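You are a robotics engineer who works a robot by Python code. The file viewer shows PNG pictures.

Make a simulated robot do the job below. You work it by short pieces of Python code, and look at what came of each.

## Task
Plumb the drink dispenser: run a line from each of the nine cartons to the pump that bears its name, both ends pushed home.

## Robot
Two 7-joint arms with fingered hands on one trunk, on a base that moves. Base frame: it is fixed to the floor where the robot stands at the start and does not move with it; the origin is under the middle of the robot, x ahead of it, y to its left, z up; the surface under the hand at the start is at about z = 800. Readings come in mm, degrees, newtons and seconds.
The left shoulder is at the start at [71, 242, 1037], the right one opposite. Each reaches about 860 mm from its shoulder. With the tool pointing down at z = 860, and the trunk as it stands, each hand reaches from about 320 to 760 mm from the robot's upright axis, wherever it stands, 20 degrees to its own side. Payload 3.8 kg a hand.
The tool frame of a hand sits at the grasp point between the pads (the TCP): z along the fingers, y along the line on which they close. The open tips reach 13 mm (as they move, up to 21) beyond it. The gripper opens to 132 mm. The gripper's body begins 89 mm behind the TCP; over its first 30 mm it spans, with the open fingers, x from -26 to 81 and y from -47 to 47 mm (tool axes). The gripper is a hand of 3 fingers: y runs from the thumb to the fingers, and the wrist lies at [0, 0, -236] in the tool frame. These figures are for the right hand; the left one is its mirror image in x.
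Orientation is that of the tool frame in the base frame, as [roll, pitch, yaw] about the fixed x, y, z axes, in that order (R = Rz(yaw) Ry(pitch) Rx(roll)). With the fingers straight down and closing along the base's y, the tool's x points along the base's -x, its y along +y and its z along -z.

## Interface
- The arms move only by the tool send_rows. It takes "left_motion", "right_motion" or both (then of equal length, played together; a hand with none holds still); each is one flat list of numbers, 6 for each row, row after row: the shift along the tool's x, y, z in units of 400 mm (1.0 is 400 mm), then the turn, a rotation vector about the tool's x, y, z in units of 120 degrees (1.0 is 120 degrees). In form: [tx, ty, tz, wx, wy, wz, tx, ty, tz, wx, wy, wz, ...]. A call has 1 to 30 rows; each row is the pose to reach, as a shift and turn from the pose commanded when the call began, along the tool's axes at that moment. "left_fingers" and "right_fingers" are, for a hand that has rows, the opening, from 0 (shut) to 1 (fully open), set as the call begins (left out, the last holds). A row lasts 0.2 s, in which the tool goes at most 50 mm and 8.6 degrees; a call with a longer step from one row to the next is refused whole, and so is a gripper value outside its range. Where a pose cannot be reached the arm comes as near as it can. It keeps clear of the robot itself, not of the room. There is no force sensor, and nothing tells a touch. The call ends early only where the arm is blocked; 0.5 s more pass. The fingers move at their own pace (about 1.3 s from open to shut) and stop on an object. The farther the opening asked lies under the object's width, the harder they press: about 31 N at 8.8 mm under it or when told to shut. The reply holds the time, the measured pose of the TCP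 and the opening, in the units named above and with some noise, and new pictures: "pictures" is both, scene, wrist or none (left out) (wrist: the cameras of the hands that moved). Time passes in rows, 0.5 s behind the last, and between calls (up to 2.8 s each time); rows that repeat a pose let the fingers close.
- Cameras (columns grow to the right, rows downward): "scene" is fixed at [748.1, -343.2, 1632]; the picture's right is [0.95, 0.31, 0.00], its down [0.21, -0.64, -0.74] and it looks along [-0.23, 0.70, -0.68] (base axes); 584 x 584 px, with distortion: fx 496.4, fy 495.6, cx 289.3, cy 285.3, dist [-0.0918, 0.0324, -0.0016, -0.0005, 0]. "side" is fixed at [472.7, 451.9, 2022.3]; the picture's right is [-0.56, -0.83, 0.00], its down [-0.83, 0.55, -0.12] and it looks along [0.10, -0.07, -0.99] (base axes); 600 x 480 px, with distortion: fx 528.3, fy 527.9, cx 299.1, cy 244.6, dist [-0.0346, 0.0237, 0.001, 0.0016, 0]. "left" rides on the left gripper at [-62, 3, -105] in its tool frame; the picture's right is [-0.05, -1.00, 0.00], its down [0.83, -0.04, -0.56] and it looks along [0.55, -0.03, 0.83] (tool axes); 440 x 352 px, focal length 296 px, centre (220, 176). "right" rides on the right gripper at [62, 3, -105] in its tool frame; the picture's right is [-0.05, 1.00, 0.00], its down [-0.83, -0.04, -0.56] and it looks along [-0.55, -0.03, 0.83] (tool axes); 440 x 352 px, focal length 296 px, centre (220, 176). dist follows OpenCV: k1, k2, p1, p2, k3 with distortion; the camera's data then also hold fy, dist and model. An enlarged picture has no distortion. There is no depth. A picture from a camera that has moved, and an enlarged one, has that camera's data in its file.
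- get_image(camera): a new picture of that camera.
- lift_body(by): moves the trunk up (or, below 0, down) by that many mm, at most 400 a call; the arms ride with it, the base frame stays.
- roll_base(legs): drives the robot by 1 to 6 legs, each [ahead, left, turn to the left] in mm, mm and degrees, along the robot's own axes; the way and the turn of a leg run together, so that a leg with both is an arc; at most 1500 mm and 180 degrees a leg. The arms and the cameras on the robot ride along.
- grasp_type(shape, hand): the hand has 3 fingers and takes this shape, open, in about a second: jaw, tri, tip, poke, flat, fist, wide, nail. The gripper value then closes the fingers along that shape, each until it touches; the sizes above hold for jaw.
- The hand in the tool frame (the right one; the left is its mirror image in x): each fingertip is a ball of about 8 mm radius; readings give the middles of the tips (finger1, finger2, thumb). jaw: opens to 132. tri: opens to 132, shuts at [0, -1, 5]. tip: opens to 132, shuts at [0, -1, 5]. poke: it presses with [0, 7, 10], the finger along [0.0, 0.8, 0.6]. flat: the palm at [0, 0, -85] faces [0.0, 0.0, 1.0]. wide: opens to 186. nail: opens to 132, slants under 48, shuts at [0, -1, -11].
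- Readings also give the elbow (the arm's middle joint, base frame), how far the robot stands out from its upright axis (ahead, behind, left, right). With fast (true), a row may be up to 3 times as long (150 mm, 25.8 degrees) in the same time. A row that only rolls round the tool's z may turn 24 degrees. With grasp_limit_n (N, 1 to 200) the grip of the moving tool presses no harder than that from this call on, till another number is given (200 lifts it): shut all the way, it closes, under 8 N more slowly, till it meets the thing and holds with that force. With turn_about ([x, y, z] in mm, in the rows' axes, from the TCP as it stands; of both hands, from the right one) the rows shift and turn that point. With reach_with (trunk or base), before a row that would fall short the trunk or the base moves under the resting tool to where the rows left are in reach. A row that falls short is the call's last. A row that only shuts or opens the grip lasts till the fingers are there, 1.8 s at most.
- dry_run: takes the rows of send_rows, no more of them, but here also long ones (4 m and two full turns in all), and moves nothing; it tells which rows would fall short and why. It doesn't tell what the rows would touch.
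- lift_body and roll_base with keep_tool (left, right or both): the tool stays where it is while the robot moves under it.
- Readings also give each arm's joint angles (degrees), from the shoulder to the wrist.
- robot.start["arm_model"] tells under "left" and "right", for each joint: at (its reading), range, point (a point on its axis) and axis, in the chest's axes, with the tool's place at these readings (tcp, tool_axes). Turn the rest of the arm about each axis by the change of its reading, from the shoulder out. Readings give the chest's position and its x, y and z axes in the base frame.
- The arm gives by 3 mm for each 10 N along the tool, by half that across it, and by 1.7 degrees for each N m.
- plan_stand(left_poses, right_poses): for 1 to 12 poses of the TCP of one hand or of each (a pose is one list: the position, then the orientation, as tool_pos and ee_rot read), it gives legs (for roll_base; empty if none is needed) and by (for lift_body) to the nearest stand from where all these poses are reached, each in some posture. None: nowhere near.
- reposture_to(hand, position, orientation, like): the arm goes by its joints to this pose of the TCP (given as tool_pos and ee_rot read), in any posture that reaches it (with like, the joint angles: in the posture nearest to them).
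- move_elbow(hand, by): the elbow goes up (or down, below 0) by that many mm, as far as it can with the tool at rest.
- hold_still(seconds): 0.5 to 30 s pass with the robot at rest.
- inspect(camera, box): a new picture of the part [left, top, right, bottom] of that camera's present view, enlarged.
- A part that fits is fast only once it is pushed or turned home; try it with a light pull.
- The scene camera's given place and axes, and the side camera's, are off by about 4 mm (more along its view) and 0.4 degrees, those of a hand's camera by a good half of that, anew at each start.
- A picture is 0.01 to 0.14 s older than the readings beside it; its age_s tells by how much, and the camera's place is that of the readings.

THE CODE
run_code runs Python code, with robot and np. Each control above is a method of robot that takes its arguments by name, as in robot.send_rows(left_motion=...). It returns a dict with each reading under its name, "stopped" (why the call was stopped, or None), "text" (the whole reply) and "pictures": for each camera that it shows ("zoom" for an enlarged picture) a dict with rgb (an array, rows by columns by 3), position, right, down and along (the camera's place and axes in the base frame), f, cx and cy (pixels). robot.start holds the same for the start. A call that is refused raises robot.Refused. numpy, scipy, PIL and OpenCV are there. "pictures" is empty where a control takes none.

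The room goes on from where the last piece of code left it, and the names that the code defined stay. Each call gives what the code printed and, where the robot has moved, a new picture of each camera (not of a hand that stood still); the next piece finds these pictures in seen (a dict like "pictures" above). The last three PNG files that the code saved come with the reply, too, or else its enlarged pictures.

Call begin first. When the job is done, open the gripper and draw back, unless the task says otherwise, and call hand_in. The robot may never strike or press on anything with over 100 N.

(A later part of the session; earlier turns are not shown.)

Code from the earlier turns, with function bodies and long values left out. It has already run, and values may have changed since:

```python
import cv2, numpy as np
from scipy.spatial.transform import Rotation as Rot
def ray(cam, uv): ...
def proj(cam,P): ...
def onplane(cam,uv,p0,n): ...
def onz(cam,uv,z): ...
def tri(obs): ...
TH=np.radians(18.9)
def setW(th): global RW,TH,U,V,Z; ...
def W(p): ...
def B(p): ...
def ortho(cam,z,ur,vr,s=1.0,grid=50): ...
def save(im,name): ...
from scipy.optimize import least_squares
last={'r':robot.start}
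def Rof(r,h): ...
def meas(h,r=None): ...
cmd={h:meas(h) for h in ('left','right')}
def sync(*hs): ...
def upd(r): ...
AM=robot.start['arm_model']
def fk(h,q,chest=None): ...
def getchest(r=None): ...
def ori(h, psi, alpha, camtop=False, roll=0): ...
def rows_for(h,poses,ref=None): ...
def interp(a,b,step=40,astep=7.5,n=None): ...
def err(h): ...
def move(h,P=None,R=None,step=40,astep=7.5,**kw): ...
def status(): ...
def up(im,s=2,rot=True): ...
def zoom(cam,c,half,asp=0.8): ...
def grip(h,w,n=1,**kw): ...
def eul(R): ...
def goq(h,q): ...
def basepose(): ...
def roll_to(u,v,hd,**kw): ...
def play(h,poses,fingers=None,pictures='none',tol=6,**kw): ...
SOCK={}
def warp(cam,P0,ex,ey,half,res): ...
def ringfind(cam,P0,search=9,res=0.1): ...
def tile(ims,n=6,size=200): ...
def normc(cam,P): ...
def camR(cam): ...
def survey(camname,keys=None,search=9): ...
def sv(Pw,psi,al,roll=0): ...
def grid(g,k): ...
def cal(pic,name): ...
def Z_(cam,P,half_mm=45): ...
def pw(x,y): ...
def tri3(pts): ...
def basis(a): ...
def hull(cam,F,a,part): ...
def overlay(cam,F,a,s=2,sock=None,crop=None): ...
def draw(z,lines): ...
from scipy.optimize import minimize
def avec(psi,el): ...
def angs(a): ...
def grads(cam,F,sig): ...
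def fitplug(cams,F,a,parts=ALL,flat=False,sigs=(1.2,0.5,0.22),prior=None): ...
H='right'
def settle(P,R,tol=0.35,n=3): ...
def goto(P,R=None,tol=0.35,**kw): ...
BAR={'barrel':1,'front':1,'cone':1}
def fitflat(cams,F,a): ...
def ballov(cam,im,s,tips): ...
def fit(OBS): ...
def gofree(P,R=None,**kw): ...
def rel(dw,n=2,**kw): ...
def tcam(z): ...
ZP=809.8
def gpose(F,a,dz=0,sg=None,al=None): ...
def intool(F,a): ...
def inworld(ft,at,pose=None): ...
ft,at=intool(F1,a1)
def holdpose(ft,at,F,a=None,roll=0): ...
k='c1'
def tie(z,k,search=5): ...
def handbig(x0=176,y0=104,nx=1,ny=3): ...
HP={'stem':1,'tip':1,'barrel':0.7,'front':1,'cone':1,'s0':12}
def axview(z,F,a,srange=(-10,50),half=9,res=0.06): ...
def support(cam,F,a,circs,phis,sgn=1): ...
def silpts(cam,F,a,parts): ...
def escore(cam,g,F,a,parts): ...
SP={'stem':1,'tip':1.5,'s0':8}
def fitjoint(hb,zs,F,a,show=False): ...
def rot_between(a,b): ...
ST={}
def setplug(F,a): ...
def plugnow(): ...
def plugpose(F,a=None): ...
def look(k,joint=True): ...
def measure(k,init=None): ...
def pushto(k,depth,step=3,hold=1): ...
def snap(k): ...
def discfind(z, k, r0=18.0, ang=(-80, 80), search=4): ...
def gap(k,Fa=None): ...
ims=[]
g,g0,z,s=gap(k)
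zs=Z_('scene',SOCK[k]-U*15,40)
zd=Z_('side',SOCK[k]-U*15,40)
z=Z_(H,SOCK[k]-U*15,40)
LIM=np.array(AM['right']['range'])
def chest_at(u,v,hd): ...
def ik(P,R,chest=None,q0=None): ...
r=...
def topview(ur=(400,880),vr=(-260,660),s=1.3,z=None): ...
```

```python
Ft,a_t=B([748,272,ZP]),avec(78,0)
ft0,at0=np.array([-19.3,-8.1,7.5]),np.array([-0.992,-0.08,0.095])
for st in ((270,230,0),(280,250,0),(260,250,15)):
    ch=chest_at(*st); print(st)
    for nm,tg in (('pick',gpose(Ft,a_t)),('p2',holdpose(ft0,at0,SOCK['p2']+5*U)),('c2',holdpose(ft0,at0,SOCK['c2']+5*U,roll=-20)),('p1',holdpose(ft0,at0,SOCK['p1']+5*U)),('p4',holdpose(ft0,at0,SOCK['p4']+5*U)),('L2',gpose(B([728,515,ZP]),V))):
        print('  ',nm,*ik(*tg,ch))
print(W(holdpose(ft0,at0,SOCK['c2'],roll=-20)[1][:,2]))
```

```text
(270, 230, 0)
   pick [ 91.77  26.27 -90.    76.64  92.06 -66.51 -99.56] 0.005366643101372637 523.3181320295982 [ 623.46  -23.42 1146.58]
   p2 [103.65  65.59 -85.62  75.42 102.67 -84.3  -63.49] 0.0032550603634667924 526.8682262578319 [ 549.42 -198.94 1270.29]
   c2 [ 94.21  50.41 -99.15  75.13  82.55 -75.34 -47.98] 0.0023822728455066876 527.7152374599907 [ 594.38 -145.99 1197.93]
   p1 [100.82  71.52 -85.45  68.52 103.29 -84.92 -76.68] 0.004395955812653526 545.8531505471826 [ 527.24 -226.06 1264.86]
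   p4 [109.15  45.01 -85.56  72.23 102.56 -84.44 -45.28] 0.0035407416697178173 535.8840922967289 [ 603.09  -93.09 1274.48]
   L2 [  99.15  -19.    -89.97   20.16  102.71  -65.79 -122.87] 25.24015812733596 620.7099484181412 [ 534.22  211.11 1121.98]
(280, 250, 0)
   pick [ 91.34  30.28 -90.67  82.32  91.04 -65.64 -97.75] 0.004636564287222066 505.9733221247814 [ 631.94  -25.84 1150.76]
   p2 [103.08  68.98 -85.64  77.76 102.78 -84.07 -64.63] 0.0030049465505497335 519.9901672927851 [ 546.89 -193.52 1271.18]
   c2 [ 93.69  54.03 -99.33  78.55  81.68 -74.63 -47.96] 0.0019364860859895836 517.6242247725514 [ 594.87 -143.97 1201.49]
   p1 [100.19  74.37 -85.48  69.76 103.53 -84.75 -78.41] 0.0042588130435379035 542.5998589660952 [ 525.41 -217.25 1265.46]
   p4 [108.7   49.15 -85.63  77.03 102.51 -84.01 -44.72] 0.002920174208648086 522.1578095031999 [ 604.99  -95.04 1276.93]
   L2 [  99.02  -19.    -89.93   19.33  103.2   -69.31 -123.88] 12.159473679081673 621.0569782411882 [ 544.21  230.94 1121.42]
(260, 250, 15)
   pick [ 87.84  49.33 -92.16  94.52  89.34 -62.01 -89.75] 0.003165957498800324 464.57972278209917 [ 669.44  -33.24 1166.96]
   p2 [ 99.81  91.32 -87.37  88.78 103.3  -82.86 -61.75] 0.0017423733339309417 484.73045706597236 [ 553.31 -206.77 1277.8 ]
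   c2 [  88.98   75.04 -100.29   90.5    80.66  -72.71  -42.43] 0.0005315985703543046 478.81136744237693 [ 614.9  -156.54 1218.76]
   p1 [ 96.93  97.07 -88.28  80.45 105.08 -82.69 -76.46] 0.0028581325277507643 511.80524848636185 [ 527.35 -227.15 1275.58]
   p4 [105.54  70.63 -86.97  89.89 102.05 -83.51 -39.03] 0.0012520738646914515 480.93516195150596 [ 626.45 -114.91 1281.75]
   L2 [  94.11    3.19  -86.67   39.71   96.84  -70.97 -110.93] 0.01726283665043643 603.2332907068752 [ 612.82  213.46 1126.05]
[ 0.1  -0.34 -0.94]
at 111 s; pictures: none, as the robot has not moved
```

```python
def cam_rows(n=2): return [cmd[H]]*n
def pick(F,a,w=28,press=1.8,show=True,sg=None):
    F=np.array(F,float); F[2]=ZP; ims=[]; offs=[]
    r=move(H,*gpose(F,a,55,sg),fingers=w/132,grasp_limit_n=200); play(H,cam_rows())
    if r['bad']: return None
    offs.append(err(H)[0][2])
    z=Z_(H,F-5*a,55); F,a,s=fitplug([z],F,a,parts=BAR,flat=True,sigs=(2.5,)); F,a,s=fitflat([z],F,a); print('high',W(F),np.round(angs(a),1),s)
    if s[0]<1.0: save(overlay(z,F,a,2),'a.png'); print('poor fit'); return None
    for dz in (18,7):
        P,R=gpose(F,a,dz,sg); e=err(H)[0]; P=P-B([e[0],e[1],0])-Z*np.mean(offs)
        r=play(H,interp(cmd[H],(P,R),step=15)+[(P,R)]); offs.append(err(H)[0][2])
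        z=Z_(H,F-8*a,52); F,a,s=fitflat([z],F,a); print(dz,W(F),np.round(angs(a),1),s)
    ims.append(overlay(z,F,a,1))
    P,R=gpose(F,a,1.4-press,sg); e=err(H)[0]; P=P-B([e[0],e[1],0])-Z*np.mean(offs)
    r=play(H,interp(cmd[H],(P,R),step=4)+[(P,R)]); print('offs',np.round(offs,1),'down',W(meas(H)[0]),err(H)[0])
    z=Z_(H,F-8*a,52); F,a,s=fitflat([z],F,a); print('in tool',*intool(F,a)); ims.append(overlay(z,F,a,1))
    r=grip(H,0,grasp_limit_n=14); print(r['right_width'],r['right_fingertips'])
    for i in range(4):
        w0=r['right_width']; r=grip(H,0,n=4)
        if abs(r['right_width']-w0)<0.4 and w0<15: break
        if i>=1: rel([0,0,0.7],n=1)
    print(r['right_width'],r['right_fingertips']); ims.append(overlay(cal(zoom(H,(215,170),75),H),None,None,1))
    r=rel([0,0,20],n=4); r=grip(H,0,n=4,grasp_limit_n=200); print('lifted',r['right_width'],r['right_fingertips'])
    t=np.array(r['right_fingertips']); y=(t[1,1]+t[2,1])/2
    hb=handbig(int(np.clip(222+y*2.3-40,150,220)))
    Fg,ag=inworld(np.array([-19.3,y-1.2,6.8]),np.array([-0.992,-0.07,0.095]))
    F,a,s=fitplug([hb],Fg,ag,parts=BAR,sigs=(1.2,0.6)); F,a,s=fitplug([hb],F,a,parts=HP,sigs=(0.4,0.15)); print('held',*intool(F,a),s)
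    ST['m']=intool(F,a); setplug(F,a); ims.append(overlay(hb,F,a,1,crop=(F-4*a,30)))
    save(tile(ims,4,380),'a.png')
    return r['right_width']>7
move(H,B([660,-120,950]))
roll_to(260,240,12); status()
move(H,B([720,200,900]),ori(H,60,5))
ok=pick(Ft,a_t); print(ok)
```

```text
roll None [257.17 234.65  12.1 ] [428.0, 280.0, 377.0, 552.0]
t 114.2 base [167.3, 305.3, 31.0] chest [158.8, 305.4, 1173.5] trunk [-471.0, 11.0] out [428.0, 280.0, 377.0, 552.0]
left W [ 80.52 530.94 329.  ] rot [-177.9, 3.0, 3.3] w 10.5 q [-8.7, 6.0, 0.2, 16.3, -81.2, 3.1, -37.3] elbowW [136.68 494.59 860.4 ] err (array([0., 0., 0.]), np.float64(0.0))
right W [690.24 103.82 950.3 ] rot [-179.9, 4.7, -144.5] w 31.5 q [98.1, 76.5, -88.2, 124.8, 91.6, -73.2, -25.9] elbowW [ 590.99 -178.66 1260.7 ] err (array([0., 0., 0.]), np.float64(0.0))
high [748.51 275.34 809.8 ] [76.5  0. ] [np.float64(1.47)]
18 [748.2  276.02 809.8 ] [76.7  0. ] [np.float64(1.39)]
7 [748.54 275.69 809.8 ] [76.7  0. ] [np.float64(1.36)]
offs [ 0.2 -0.1  1. ] down [744.23 256.56 815.5 ] [1.88 0.63 2.28]
in tool [-18.83   0.08   7.31] [-1.   -0.    0.08]
9.3 [[11.9, 11.3, 5.3], [-12.5, 12.2, 5.7], [0.6, -17.1, 5.7]]
11.8 [[11.9, 10.0, 5.2], [-12.0, 10.9, 4.6], [0.3, -14.4, 2.3]]
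lifted 9.8 [[11.9, 10.0, 5.2], [-12.2, 10.8, 5.1], [-0.3, -14.0, 3.0]]
held [-26.85  -6.22  14.87] [-0.97 -0.06 -0.21] [np.float64(0.83)]
True
at 126 s; pictures: scene, right, left, side, a.png
```

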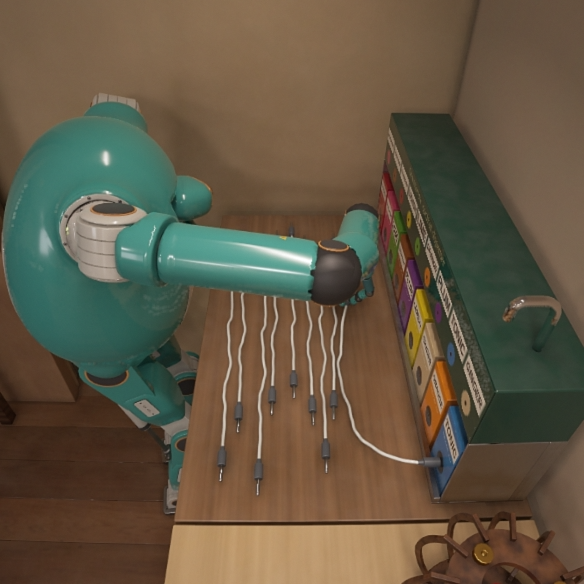

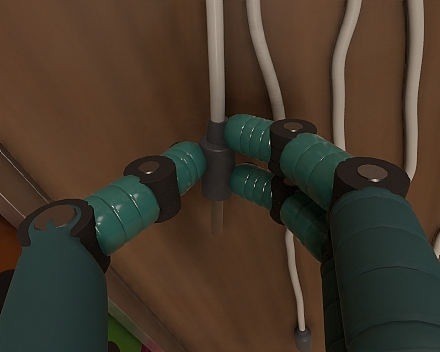

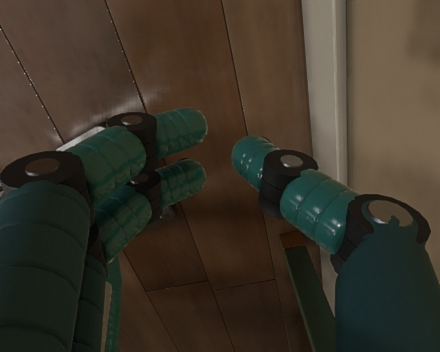

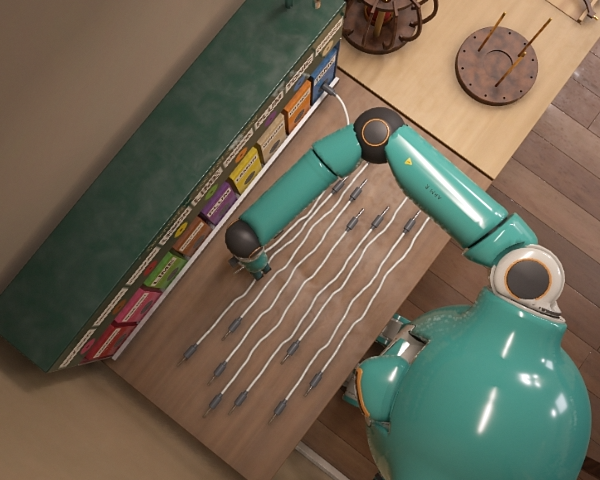

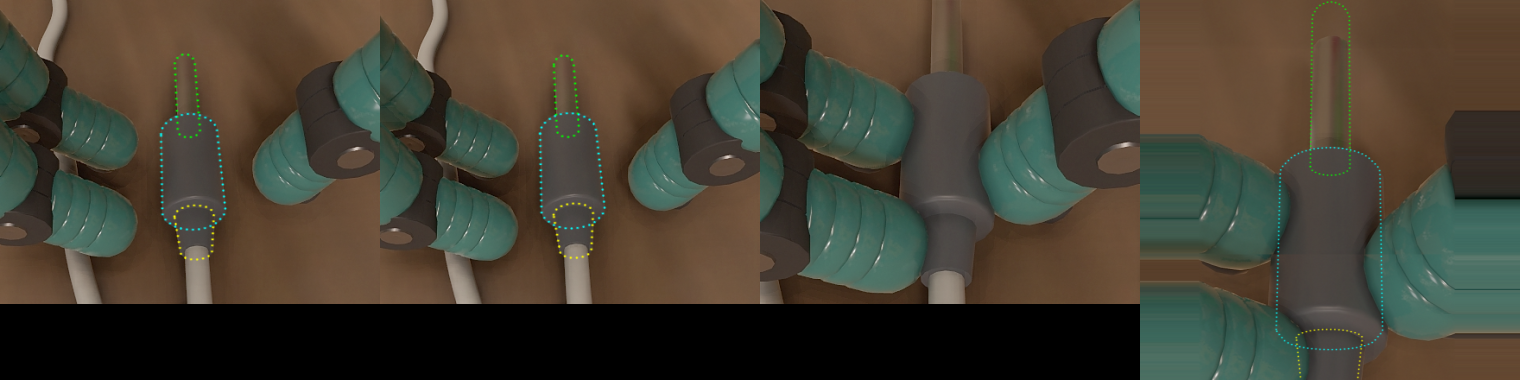

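```python
def tpose(x):
    yw,pt=np.radians(x[3:5]); return np.array(x[:3]),np.array([-np.cos(yw)*np.cos(pt),np.sin(yw)*np.cos(pt),np.sin(pt)])
def fitheld(hb,x0,wide=True):
    c=tcam(hb); x=np.array(x0,float); scl=np.array([1,1,1,2.5,2.5]); z0,p0=x[2],x[4]
    def run(x,free,sig,parts,pr=0):
        g=grads(c,x[:3],sig)
        def f(d):
            y=x.copy(); y[free]+=d*scl[free]
            return -escore(c,g,*tpose(y),parts)+pr*(((y[2]-z0)/2)**2+((y[4]-p0)/2)**2)
        n=len(free); s=minimize(f,np.zeros(n),method='Nelder-Mead',options=dict(initial_simplex=np.vstack([np.zeros(n),np.eye(n)*sig]),xatol=0.02,fatol=1e-4,maxfev=500))
        y=x.copy(); y[free]+=s.x*scl[free]; return y,-s.fun
    g=grads(c,x[:3],0.4); cand=[]
    for dx in np.arange(-3,3.1,1):
        for dy in np.arange(-2.4,2.5,0.8):
            for dw in ((-6,-4,-2,0,2,4,6) if wide else (-2,0,2)):
                y=x+[dx,dy,0,dw,0]; cand.append((escore(c,g,*tpose(y),HP),tuple(y)))
    cand.sort(reverse=True)
    x=max((run(np.array(y),[0,1,3],0.3,HP) for _,y in cand[:4]),key=lambda t:t[1])[0]
    x,s=run(x,[0,1,2,3,4],0.18,HP,0.04)
    return x,s
def held(x0=None):
    t=np.array(last['r']['right_fingertips']); y=(t[1,1]+t[2,1])/2
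    wide=x0 is None
    if wide: x0=[-19.3,y-1.2,7.,-4,5.5]
    hb=handbig(int(np.clip(222+x0[1]*2.1-40,150,220)))
    x,s=fitheld(hb,x0,wide); ST['x']=x; ST['m']=tpose(x); F,a=inworld(*ST['m']); setplug(F,a)
    print('held',x,round(s,2)); return hb,F,a
hb,F,a=held(); ims=[overlay(hb,F,a,1)]
def carry(wps,**kw):
    poses=[];cur=cmd[H]
    for w in wps: poses+=interp(cur,w,step=kw.get('step',30),astep=kw.get('astep',7)); cur=w
    return play(H,poses+[cur]*2,tol=8)
def hp(Fw,psi,roll=0): return holdpose(ST['f'],ST['a'],B(Fw),avec(psi,0),roll)
k='p2'; vs=W(SOCK[k])[1]
r=carry([hp([760,220,900],65),hp([770,90,990],35),hp([780,vs+10,1033],5),holdpose(ST['f'],ST['a'],SOCK[k]-U*46)]); status()
save(ims[0],'a.png')
```

```text
held [-18.46  -5.6    6.76  -4.05   5.02] 1.13
t 129.7 base [167.1, 305.7, 31.0] chest [159.5, 306.6, 1175.1] trunk [-471.0, 11.0] out [493.0, 280.0, 377.0, 594.0]
left W [ 80.12 531.93 328.6 ] rot [-178.0, 2.9, 3.3] w 10.5 q [-8.4, 5.6, 2.9, 15.9, -80.3, 3.5, -40.9] elbowW [138.96 499.41 857.5 ] err (array([-0.4 ,  0.98, -0.4 ]), np.float64(0.1414213472624267))
right W [ 793.24  -71.71 1038.2 ] rot [-179.9, 5.1, -157.0] w 9.7 q [101.2, 92.9, -86.9, 99.2, 103.1, -82.8, -55.2] elbowW [ 522.12 -235.95 1282.8 ] err (array([1.44, 0.88, 1.44]), np.float64(0.177107545764375))
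at 130 s; pictures: scene, right, side, a.png
```

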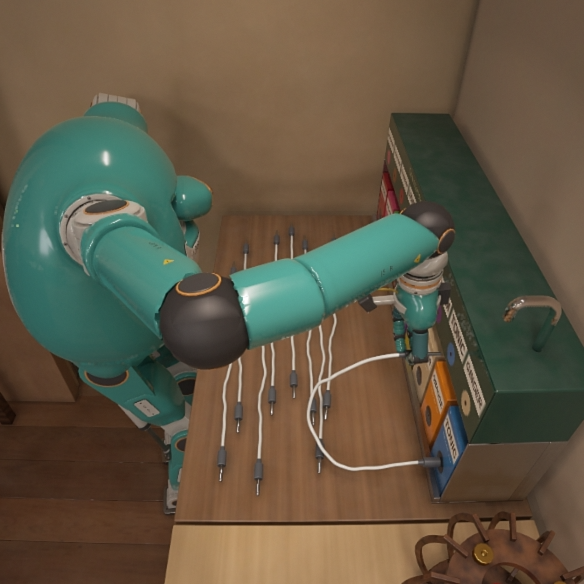

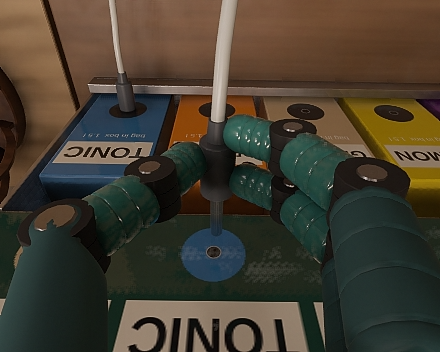

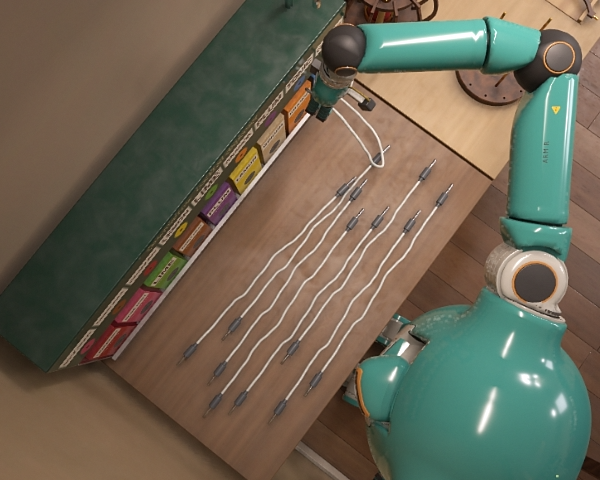

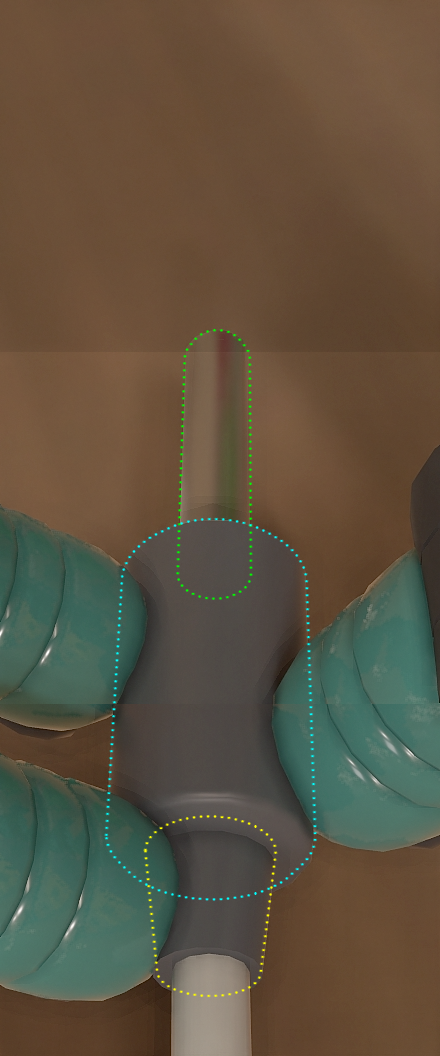

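```python
def measure(k,wide=False,scene=True):
    x0=ST['x'].copy()
    hb=handbig(int(np.clip(222+x0[1]*2.1-40,150,220)))
    x,s0=fitheld(hb,x0,wide)
    ht,s1,sh1=tie(hb,k,6); F,a=inworld(*tpose(x)); F=F+(ht['position']-hb['position'])
    zs,s2,sh2=tie(Z_('scene',F+U*20,36),k,1.5)
    if s2<2: zs=Z_('scene',F+U*20,36)
    t=None; s=[s0]
    if scene:
        gh=grads(ht,F,0.15); gs=grads(zs,F,0.25); c=ht['position']; best=[]
        T=F+30*a; dF=(F-c)/np.linalg.norm(F-c); dT=(T-c)/np.linalg.norm(T-c)
        for t in np.arange(-3.5,3.6,0.25):
            for dp in np.arange(-1.5,1.6,0.5):
                Tn=T+dT*t; Fn=F+dF*(t+dp); an=(Tn-Fn)/np.linalg.norm(Tn-Fn); Fn=Tn-30*an
                best.append((escore(ht,gh,Fn,an,HP)+escore(zs,gs,Fn,an,SP),t,dp,Fn,an))
        b=max(best,key=lambda x:x[0]); t=b[1]
        F,a,s=fitplug([ht,zs],b[3],b[4],parts=[HP,SP],sigs=(0.2,))
    setplug(F,a); f_,a_=intool(F-(ht['position']-hb['position']),a); ST['m']=(f_,a_)
    ST['x']=np.r_[f_,np.degrees(np.arctan2(a_[1],-a_[0])),np.degrees(np.arcsin(a_[2]))]
    print('tie',round(s1),sh1,round(s2),sh2,'| tip',W(F+30*a-SOCK[k]),'angs',np.round(angs(a),2),'score',np.round(s,2),'slide',t,'x',ST['x'])
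    return F,a,np.vstack([axview(zs,F,a,res=0.08),axview(ht,F,a,res=0.08)])
def align(k,wide=True,scene=True):
    F,a,im1=measure(k,wide,scene)
    tg=plugpose(SOCK[k]-U*35); play(H,interp(cmd[H],tg,step=8)+[tg]*2)
    F,a,im2=measure(k,False,scene); save(np.hstack([im1,im2]),'a.png')
align('p2')
```

```text
tie 19 [-1.    0.71 -1.36] 12 [ 0.08 -0.04  0.  ] | tip [-15.48   1.44  -0.43] angs [0.29 0.4 ] score [1.54 1.82] slide -0.25 x [-19.08  -4.59   6.34  -3.82   4.7 ]
tie 19 [-1.27  0.11 -1.56] 10 [-0.02  0.06  0.04] | tip [-4.58 -0.38 -0.27] angs [-0.16 -0.07] score [1.53 1.77] slide 1.0 x [-19.73  -3.7    6.82  -3.75   4.67]
at 131 s; pictures: scene, right, side, a.png
```

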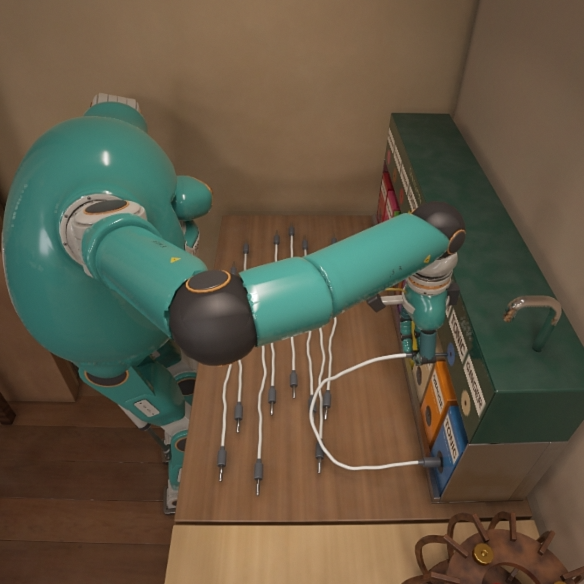

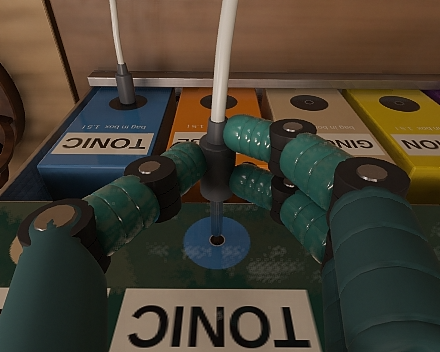

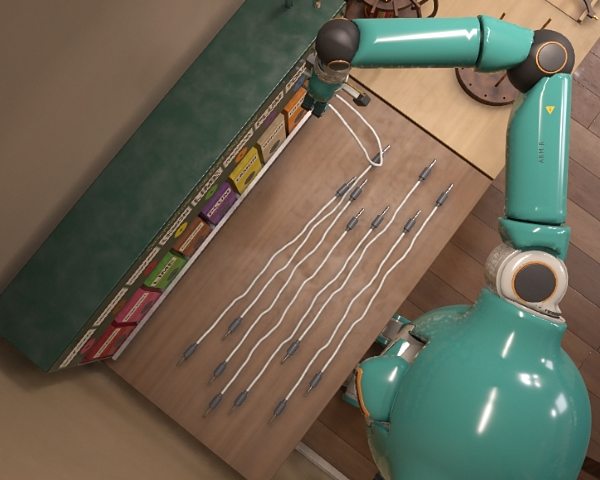

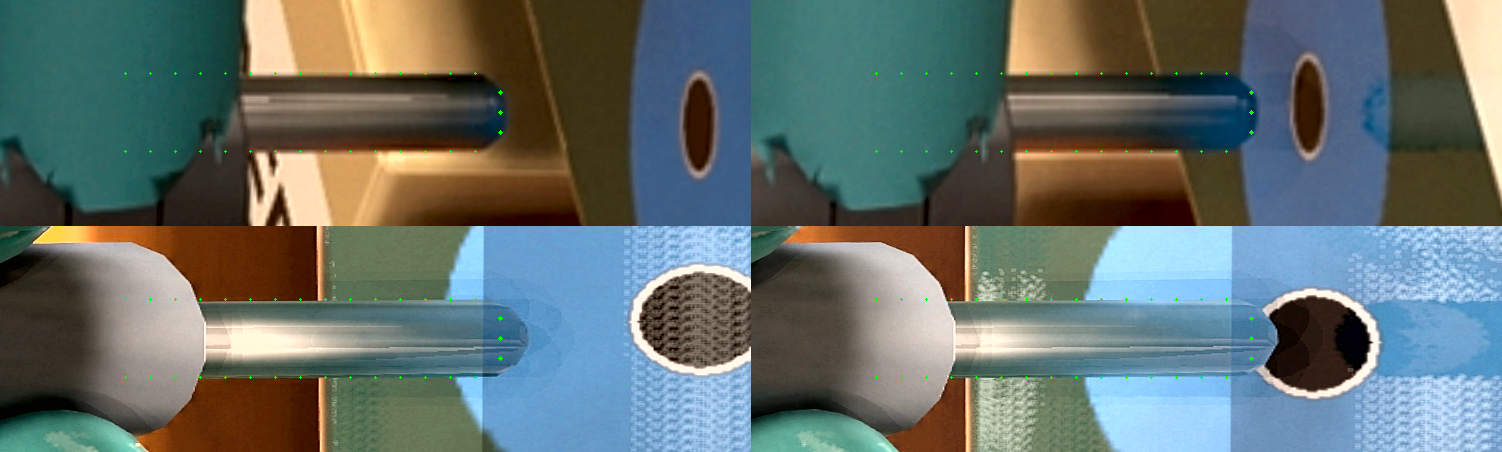

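```python
def insert(k,maxlag=10.0):
    e0=err(H)[0][0]; ims=[]; g=30
    for dpt in (7,22,31):
        r=pushto(k,dpt); lag=e0-err(H)[0][0]
        print(dpt,'lag',round(lag,1),r['right_width'],end=' | ')
        if r['bad'] or lag>(4.2 if dpt==7 else 8.5) or r['right_width']<6:
            print('ABORT'); save(tile(snap(k),2,500),'a.png'); return False
    while True:
        g,g0,z,s=gap(k); lag=e0-err(H)[0][0]; print(dpt,'gap',round(g,1),'(%.1f)'%g0,'lag',round(lag,1),end=' | ')
        if g<0.6 or lag>maxlag or dpt>42: break
        dpt+=min(3,max(1.2,g)); r=pushto(k,dpt,step=2)
        if r['bad']: break
    ims.append(overlay(z,SOCK[k]-U*g,U,1))
    if g>=0.6 or r['bad']:
        print('NOT HOME'); pushto(k,30-g); save(ims[0],'a.png'); return False
    r=pushto(k,dpt+1.3,step=2); g,g0,z,s=gap(k); print('extra: gap',round(g,1),'lag',round(e0-err(H)[0][0],1),end=' | ')
    pushto(k,30); pushto(k,28.5); g,g0,z,s=gap(k); print('pull: gap',round(g,1),end=' | '); pushto(k,30)
    ST['z']=overlay(z,SOCK[k]-U*g,U,1)
    return g<0.6
def release(k,w=32,back=None):
    r=grip(H,w); print('open',r['right_width'])
    P,R=cmd[H]; upv=-R[:,2]; upv=upv-U*(upv@U)
    carry([(P-U*6+upv*3,R),(P-U*22+upv*35,R)]+(back or [(P-U*60+upv*60,R)]),step=15)
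    zs=Z_('scene',SOCK[k]-U*15,40); z=Z_(H,SOCK[k]-U*15,40)
    save(tile([ST['z']]+[overlay(c,SOCK[k],U,3,crop=(SOCK[k]-15*U,36)) for c in (z,zs)],3,400),'a.png')
if insert('p2'): release('p2')
```

```text
7 lag 0.2 9.7 | 22 lag 4.0 9.7 | 31 lag 6.5 9.8 | 31 gap 6.7 (4.2) lag 6.5 | 34 gap 2.9 (0.9) lag 6.1 | 36.86579184615093 gap -0.7 (-2.7) lag 5.5 | extra: gap -1.0 lag 6.6 | pull: gap -0.6 | open 34.2
at 142 s; pictures: scene, right, side, a.png
```

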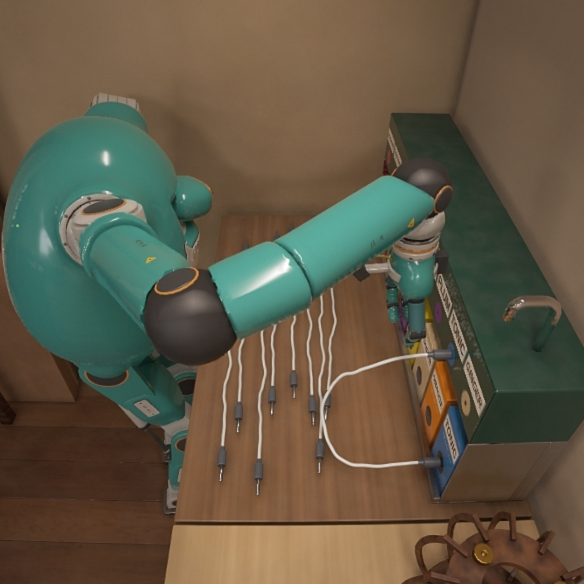

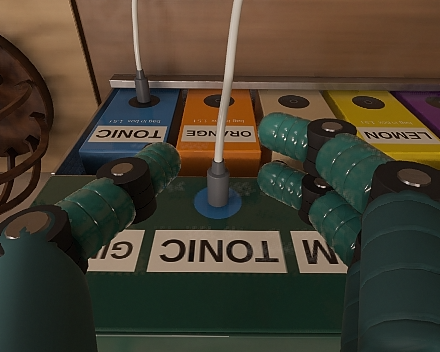

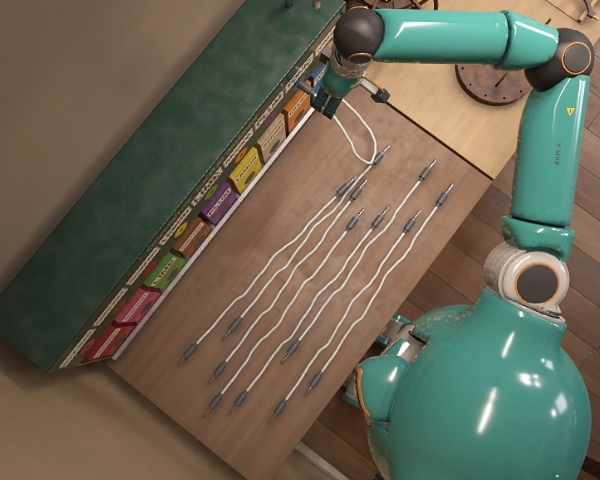

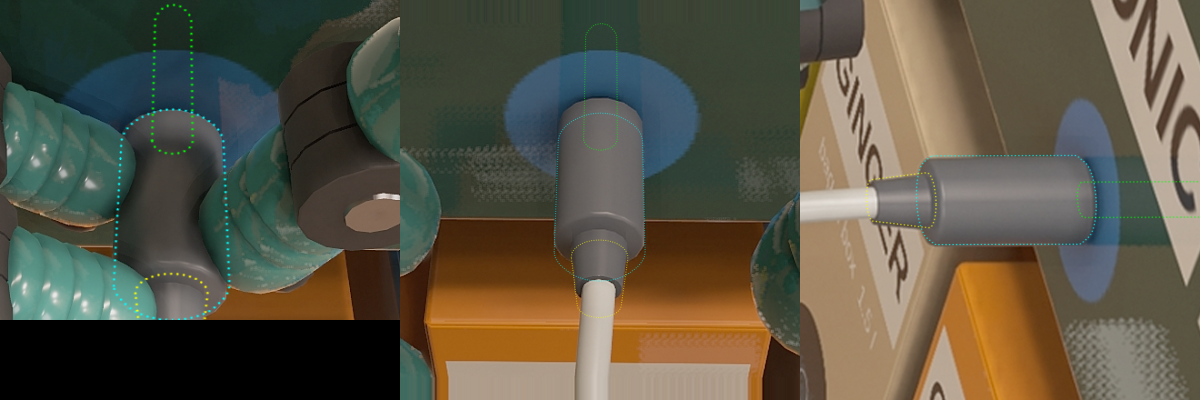

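```python
DONE=['c1','p2']
move(H,B([640,-220,1100]),ori(H,0,5)); status()
def topview(ur=(400,880),vr=(-260,660),s=1.3,z=None,cams=('side',)):
    out=[]
    for n in cams:
        c=cal(robot.get_image(camera=n)['pictures'][n],n)
        pts=proj(c,B([[u,v,ZP] for u in ur for v in vr])); lo=pts.min(0); hi=pts.max(0); Hh,Wd=c['rgb'].shape[:2]
        box=[int(max(0,lo[0])),int(max(0,lo[1])),int(min(Wd,hi[0])),int(min(Hh,hi[1]))]
        c=cal(robot.inspect(camera=n,box=box)['pictures']['zoom'],n); out.append(ortho(c,z or ZP,ur,vr,s))
    return np.vstack(out)
save(topview(),'a.png'); save(topview((560,780),(-200,150),2.5),'b.png')
```

```text
t 143.6 base [167.1, 305.7, 31.0] chest [160.3, 306.1, 1174.7] trunk [-471.0, 11.0] out [311.0, 280.0, 377.0, 608.0]
left W [ 79.57 530.32 328.5 ] rot [-178.0, 3.0, 3.4] w 10.5 q [-8.5, 5.6, 2.7, 16.0, -80.3, 3.5, -40.6] elbowW [135.2  495.52 857.5 ] err (array([-0.95, -0.62, -0.5 ]), np.float64(0.14507486547755916))
right W [ 641.79 -219.52 1101.  ] rot [-179.8, 5.2, -160.9] w 33.4 q [105.0, 127.7, -83.6, 112.7, 107.9, -94.3, -70.1] elbowW [ 338.96 -293.94 1278.1 ] err (array([1.79, 0.48, 1.  ]), np.float64(0.33598858777367197))
at 144 s; pictures: scene, right, side, a.png, b.png
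```

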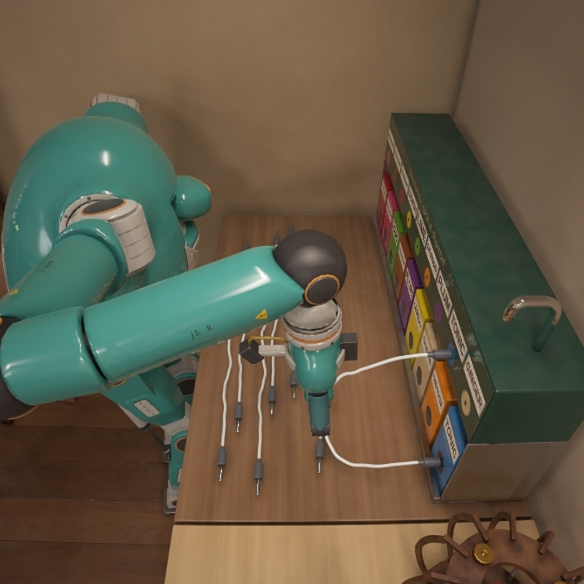

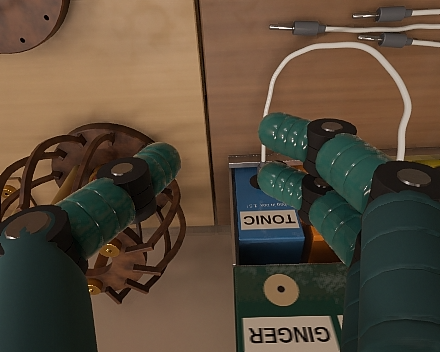

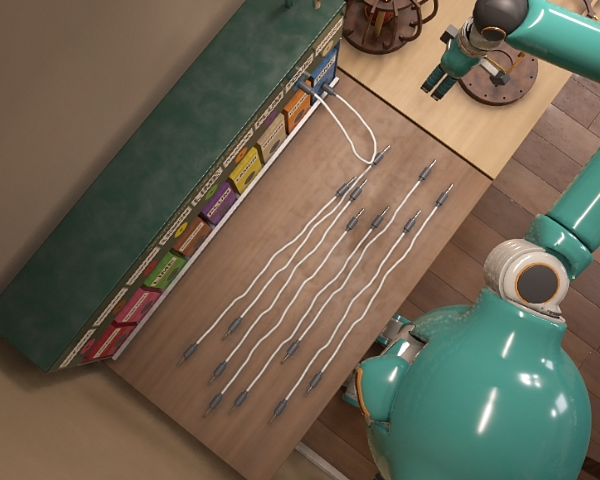

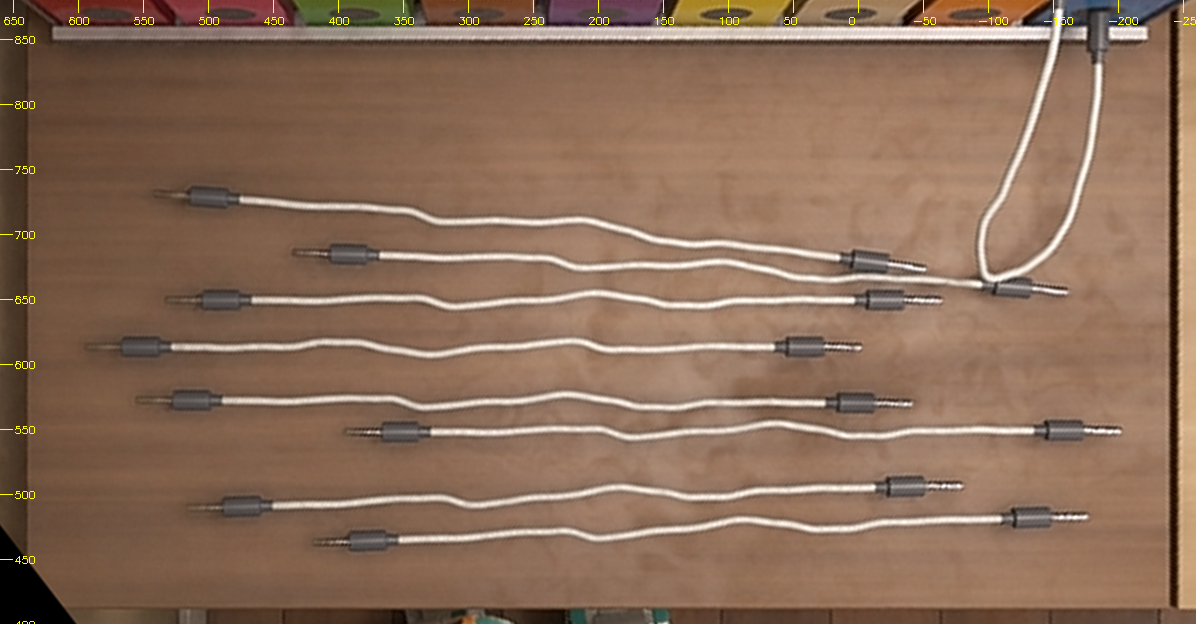

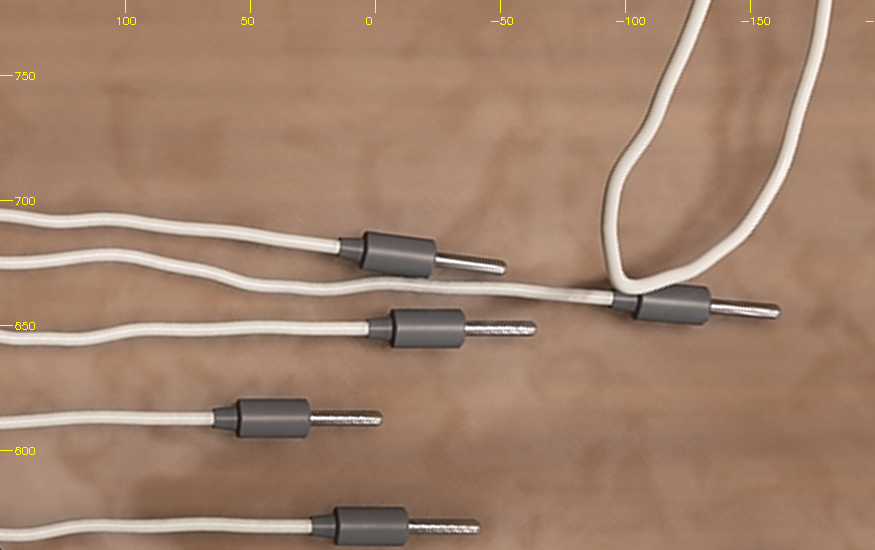

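```python
def thumbpose(Pw,psi,roll=10):
    R=ori(H,psi,0,roll=roll); t=np.array([0,last['r']['right_fingertips'][2][1],4.0]); return B(Pw)-R@t,R
move(H,B([640,20,1090]),ori(H,-30,0),fingers=50/132)
move(H,B([690,35,900]),ori(H,-90,0))
play(H,interp(cmd[H],thumbpose([674.5,32,835],-90))+[thumbpose([674.5,32,835],-90)]); status(); print(last['r']['right_fingertips'])
z=cal(robot.get_image(camera=H)['pictures'][H],H)
im=ortho(z,805,(630,730),(-60,90),6,10); p=(int((90-32)*6),int((730-674.5)*6)); cv2.circle(im,p,48,(255,0,0),1); save(im,'a.png')
P,R=meas(H); print(W(P+R@np.array(last['r']['right_fingertips'][2])))
```

```text
t 148.3 base [167.1, 305.7, 31.0] chest [160.0, 305.9, 1174.9] trunk [-471.0, 11.0] out [461.0, 280.0, 377.0, 584.0]
left W [ 80.11 530.35 328.5 ] rot [-177.9, 2.8, 3.3] w 10.5 q [-8.2, 5.4, 4.9, 15.5, -79.6, 3.9, -43.5] elbowW [140.06 494.28 857.9 ] err (array([-0.42, -0.6 , -0.5 ]), np.float64(0.19999999999999962))
right W [709.5   33.17 846.5 ] rot [170.0, -0.2, 109.2] w 50.8 q [84.8, 81.2, -95.8, 123.9, 70.6, -60.2, 79.2] elbowW [ 570.64 -212.18 1218.  ] err (array([2.21, 1.17, 1.66]), np.float64(0.3605550008177864))
[[11.7, 33.2, 4.5], [-11.8, 33.5, 5.2], [0.1, -34.0, 3.5]]
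[676.62  33.13 837.15]
at 148 s; pictures: scene, right, side, a.png
```

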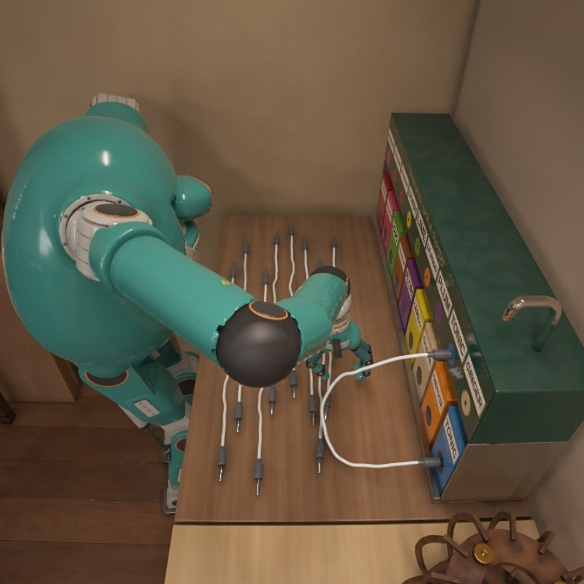

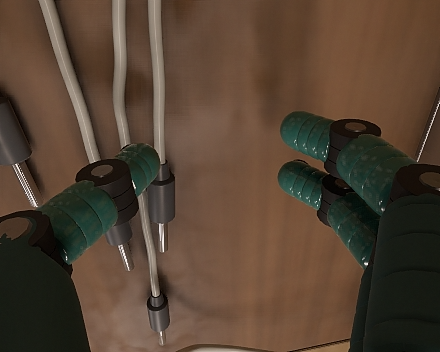

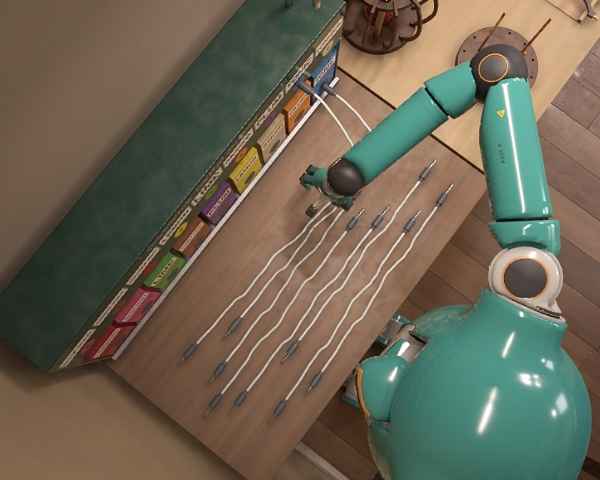

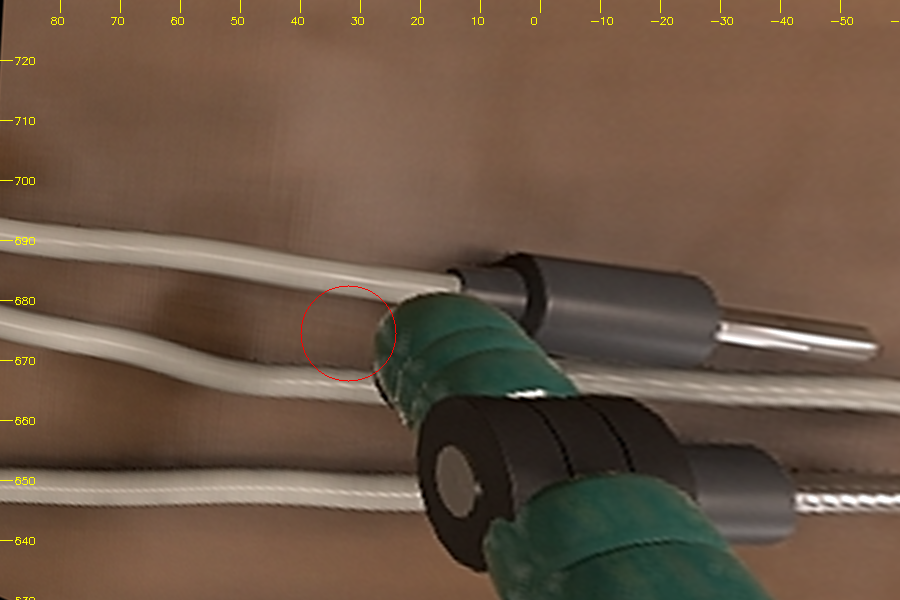

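```python
rel([-1.4,-3,-26],n=5); rel([0,0,0],n=1); print(err(H))
rel([50,0,0],n=10); print(err(H)); rel([-6,0,0],n=1); rel([0,0,50],n=3)
z=cal(robot.get_image(camera=H)['pictures'][H],H)
save(ortho(z,ZP,(630,800),(-120,100),4,10),'a.png')
```

```text
(array([-0.04, -0.61,  0.66]), np.float64(0.5200679013829698))
(array([ 0.62, -0.83,  1.96]), np.float64(0.4125641963674514))
at 154 s; pictures: scene, right, side, a.png
```

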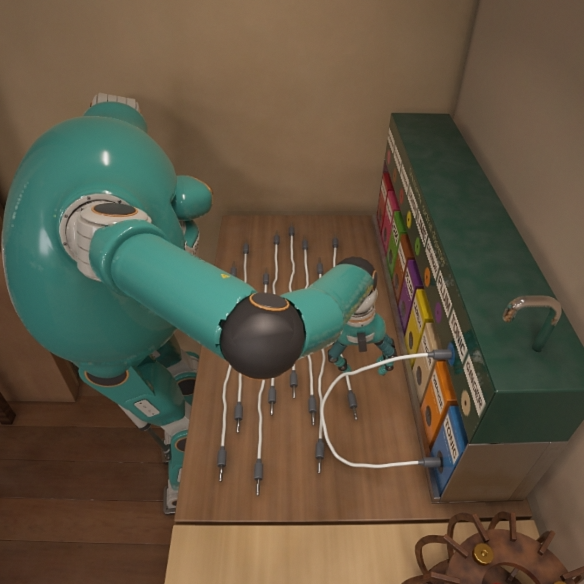

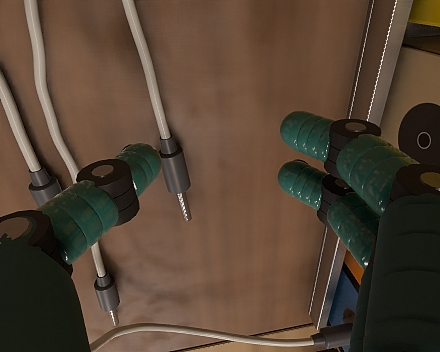

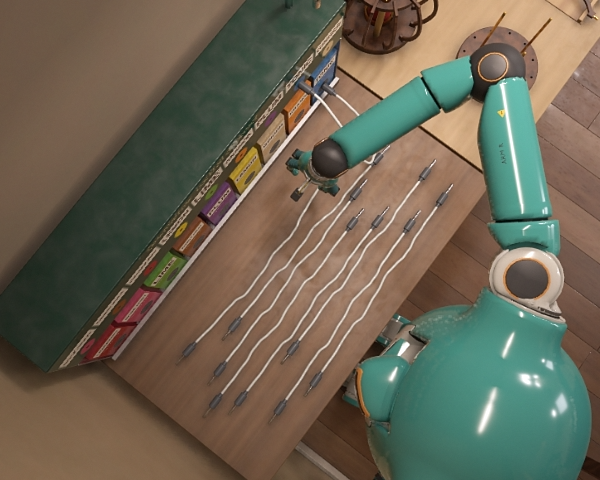

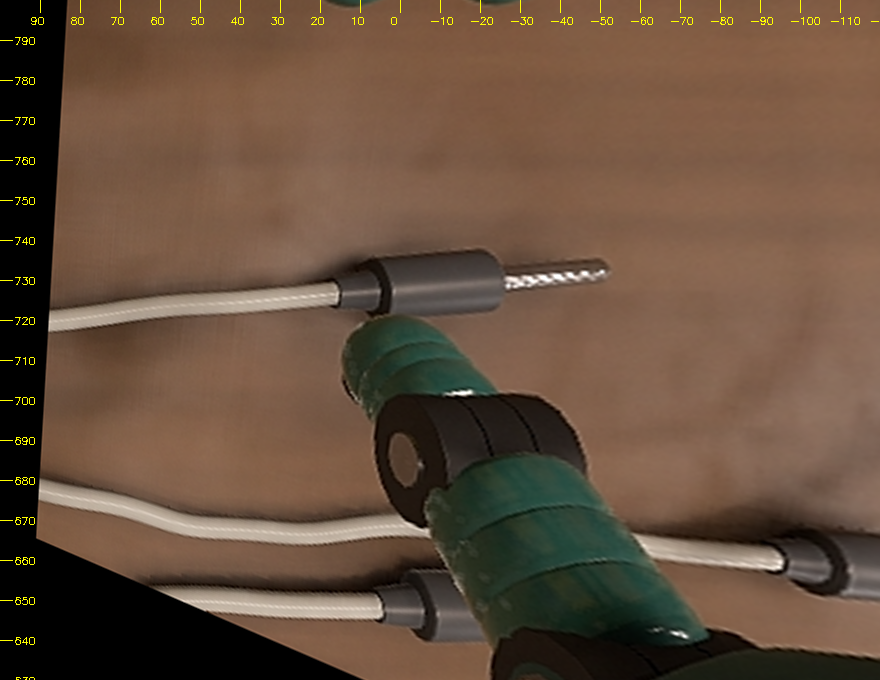

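```python
def pick(F,a,w=28,press=1.8,sg=None,high=55):
    F=np.array(F,float); F[2]=ZP; ims=[]; offs=[]
    tg=gpose(F,a,high,sg); r=play(H,interp(cmd[H],tg)+[tg]*3,fingers=w/132,grasp_limit_n=200)
    if r['bad']: return None
    offs.append(err(H)[0][2])
    z=Z_(H,F-5*a,55); F,a,s=fitplug([z],F,a,parts=BAR,flat=True,sigs=(2.5,)); F,a,s=fitflat([z],F,a); print('high',W(F),np.round(angs(a),1),s)
    if s[0]<1.0: save(overlay(z,F,a,2),'a.png'); print('poor fit'); return None
    for dz in (18,7):
        P,R=gpose(F,a,dz,sg); e=err(H)[0]; P=P-B([e[0],e[1],0])-Z*np.mean(offs)
        r=play(H,interp(cmd[H],(P,R),step=15)+[(P,R)]); offs.append(err(H)[0][2])
        z=Z_(H,F-8*a,52); F,a,s=fitflat([z],F,a)
        if s[0]<0.95 or r['bad']: save(overlay(z,F,a,2),'a.png'); print('poor fit',dz,s); return None
    P,R=gpose(F,a,1.4-press,sg); e=err(H)[0]; P=P-B([e[0],e[1],0])-Z*np.mean(offs)
    r=play(H,interp(cmd[H],(P,R),step=4)+[(P,R)]); zd_=meas(H)[0][2]; print('offs',np.round(offs,1),'down',W(meas(H)[0]),err(H)[0])
    z=Z_(H,F-8*a,52); F,a,s=fitflat([z],F,a); print('in tool',*intool(F,a)); ims.append(overlay(z,F,a,1))
    if zd_>817.3: print('too high: something under a fingertip?'); save(ims[0],'a.png'); return None
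    r=grip(H,0,grasp_limit_n=14)
    for i in range(4):
        w0=r['right_width']; r=grip(H,0,n=4)
        if abs(r['right_width']-w0)<0.4 and w0<15: break
        if i>=1: rel([0,0,0.7],n=1)
    print('shut',r['right_width'],r['right_fingertips']); ims.append(overlay(cal(zoom(H,(215,170),75),H),None,None,1))
    r=rel([0,0,20],n=4); r=grip(H,0,n=4,grasp_limit_n=200); print('lifted',r['right_width'],r['right_fingertips'])
    if r['right_width']>7:
        hb,F,a=held(); ims.append(overlay(hb,F,a,1,crop=(F-4*a,28)))
    save(tile(ims,3,340),'p.png')
    return r['right_width']>7
if pick(B([730,-21.5,ZP]),avec(-86,0)):
    k='c2'; vs=W(SOCK[k])[1]
    r=carry([hp([765,10,855],-30,-10),hp([785,0,856],0,-20),hp([795,vs,856],0,-20),holdpose(ST['f'],ST['a'],SOCK[k]-U*46,roll=-20)])
    if not r['bad']: align(k)
```

```text
high [730.34 -21.59 809.8 ] [-85.2   0. ] [np.float64(1.82)]
offs [ 0.6  0.3 -0.1] down [728.49   0.03 815.5 ] [0.62 0.42 2.18]
in tool [-21.69   0.09   7.71] [-1.    0.    0.09]
shut 12.3 [[12.8, 9.0, 5.0], [-11.8, 12.1, 3.8], [-0.6, -15.7, 3.2]]
lifted 12.0 [[11.5, 9.4, 3.9], [-11.8, 12.1, 3.8], [-0.9, -12.9, 3.0]]
held [-20.99  -0.31   7.38  -1.16   5.65] 1.51
tie 29 [-0.58  0.15 -0.9 ] 11 [-0.04  0.03  0.01] | tip [-15.13  -3.51   0.75] angs [-0.3   0.06] score [1.53 1.29] slide -0.75 x [-19.99  -2.55   6.81  -1.52   5.48]
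tie 21 [-0.56 -0.44 -0.59] 11 [0.02 0.04 0.03] | tip [-5.21  0.04  0.54] angs [0.35 0.64] score [1.68 1.68] slide 0.25 x [-20.71  -1.61   7.41  -1.56   4.89]
at 169 s; pictures: scene, right, side, p.png, a.png
```

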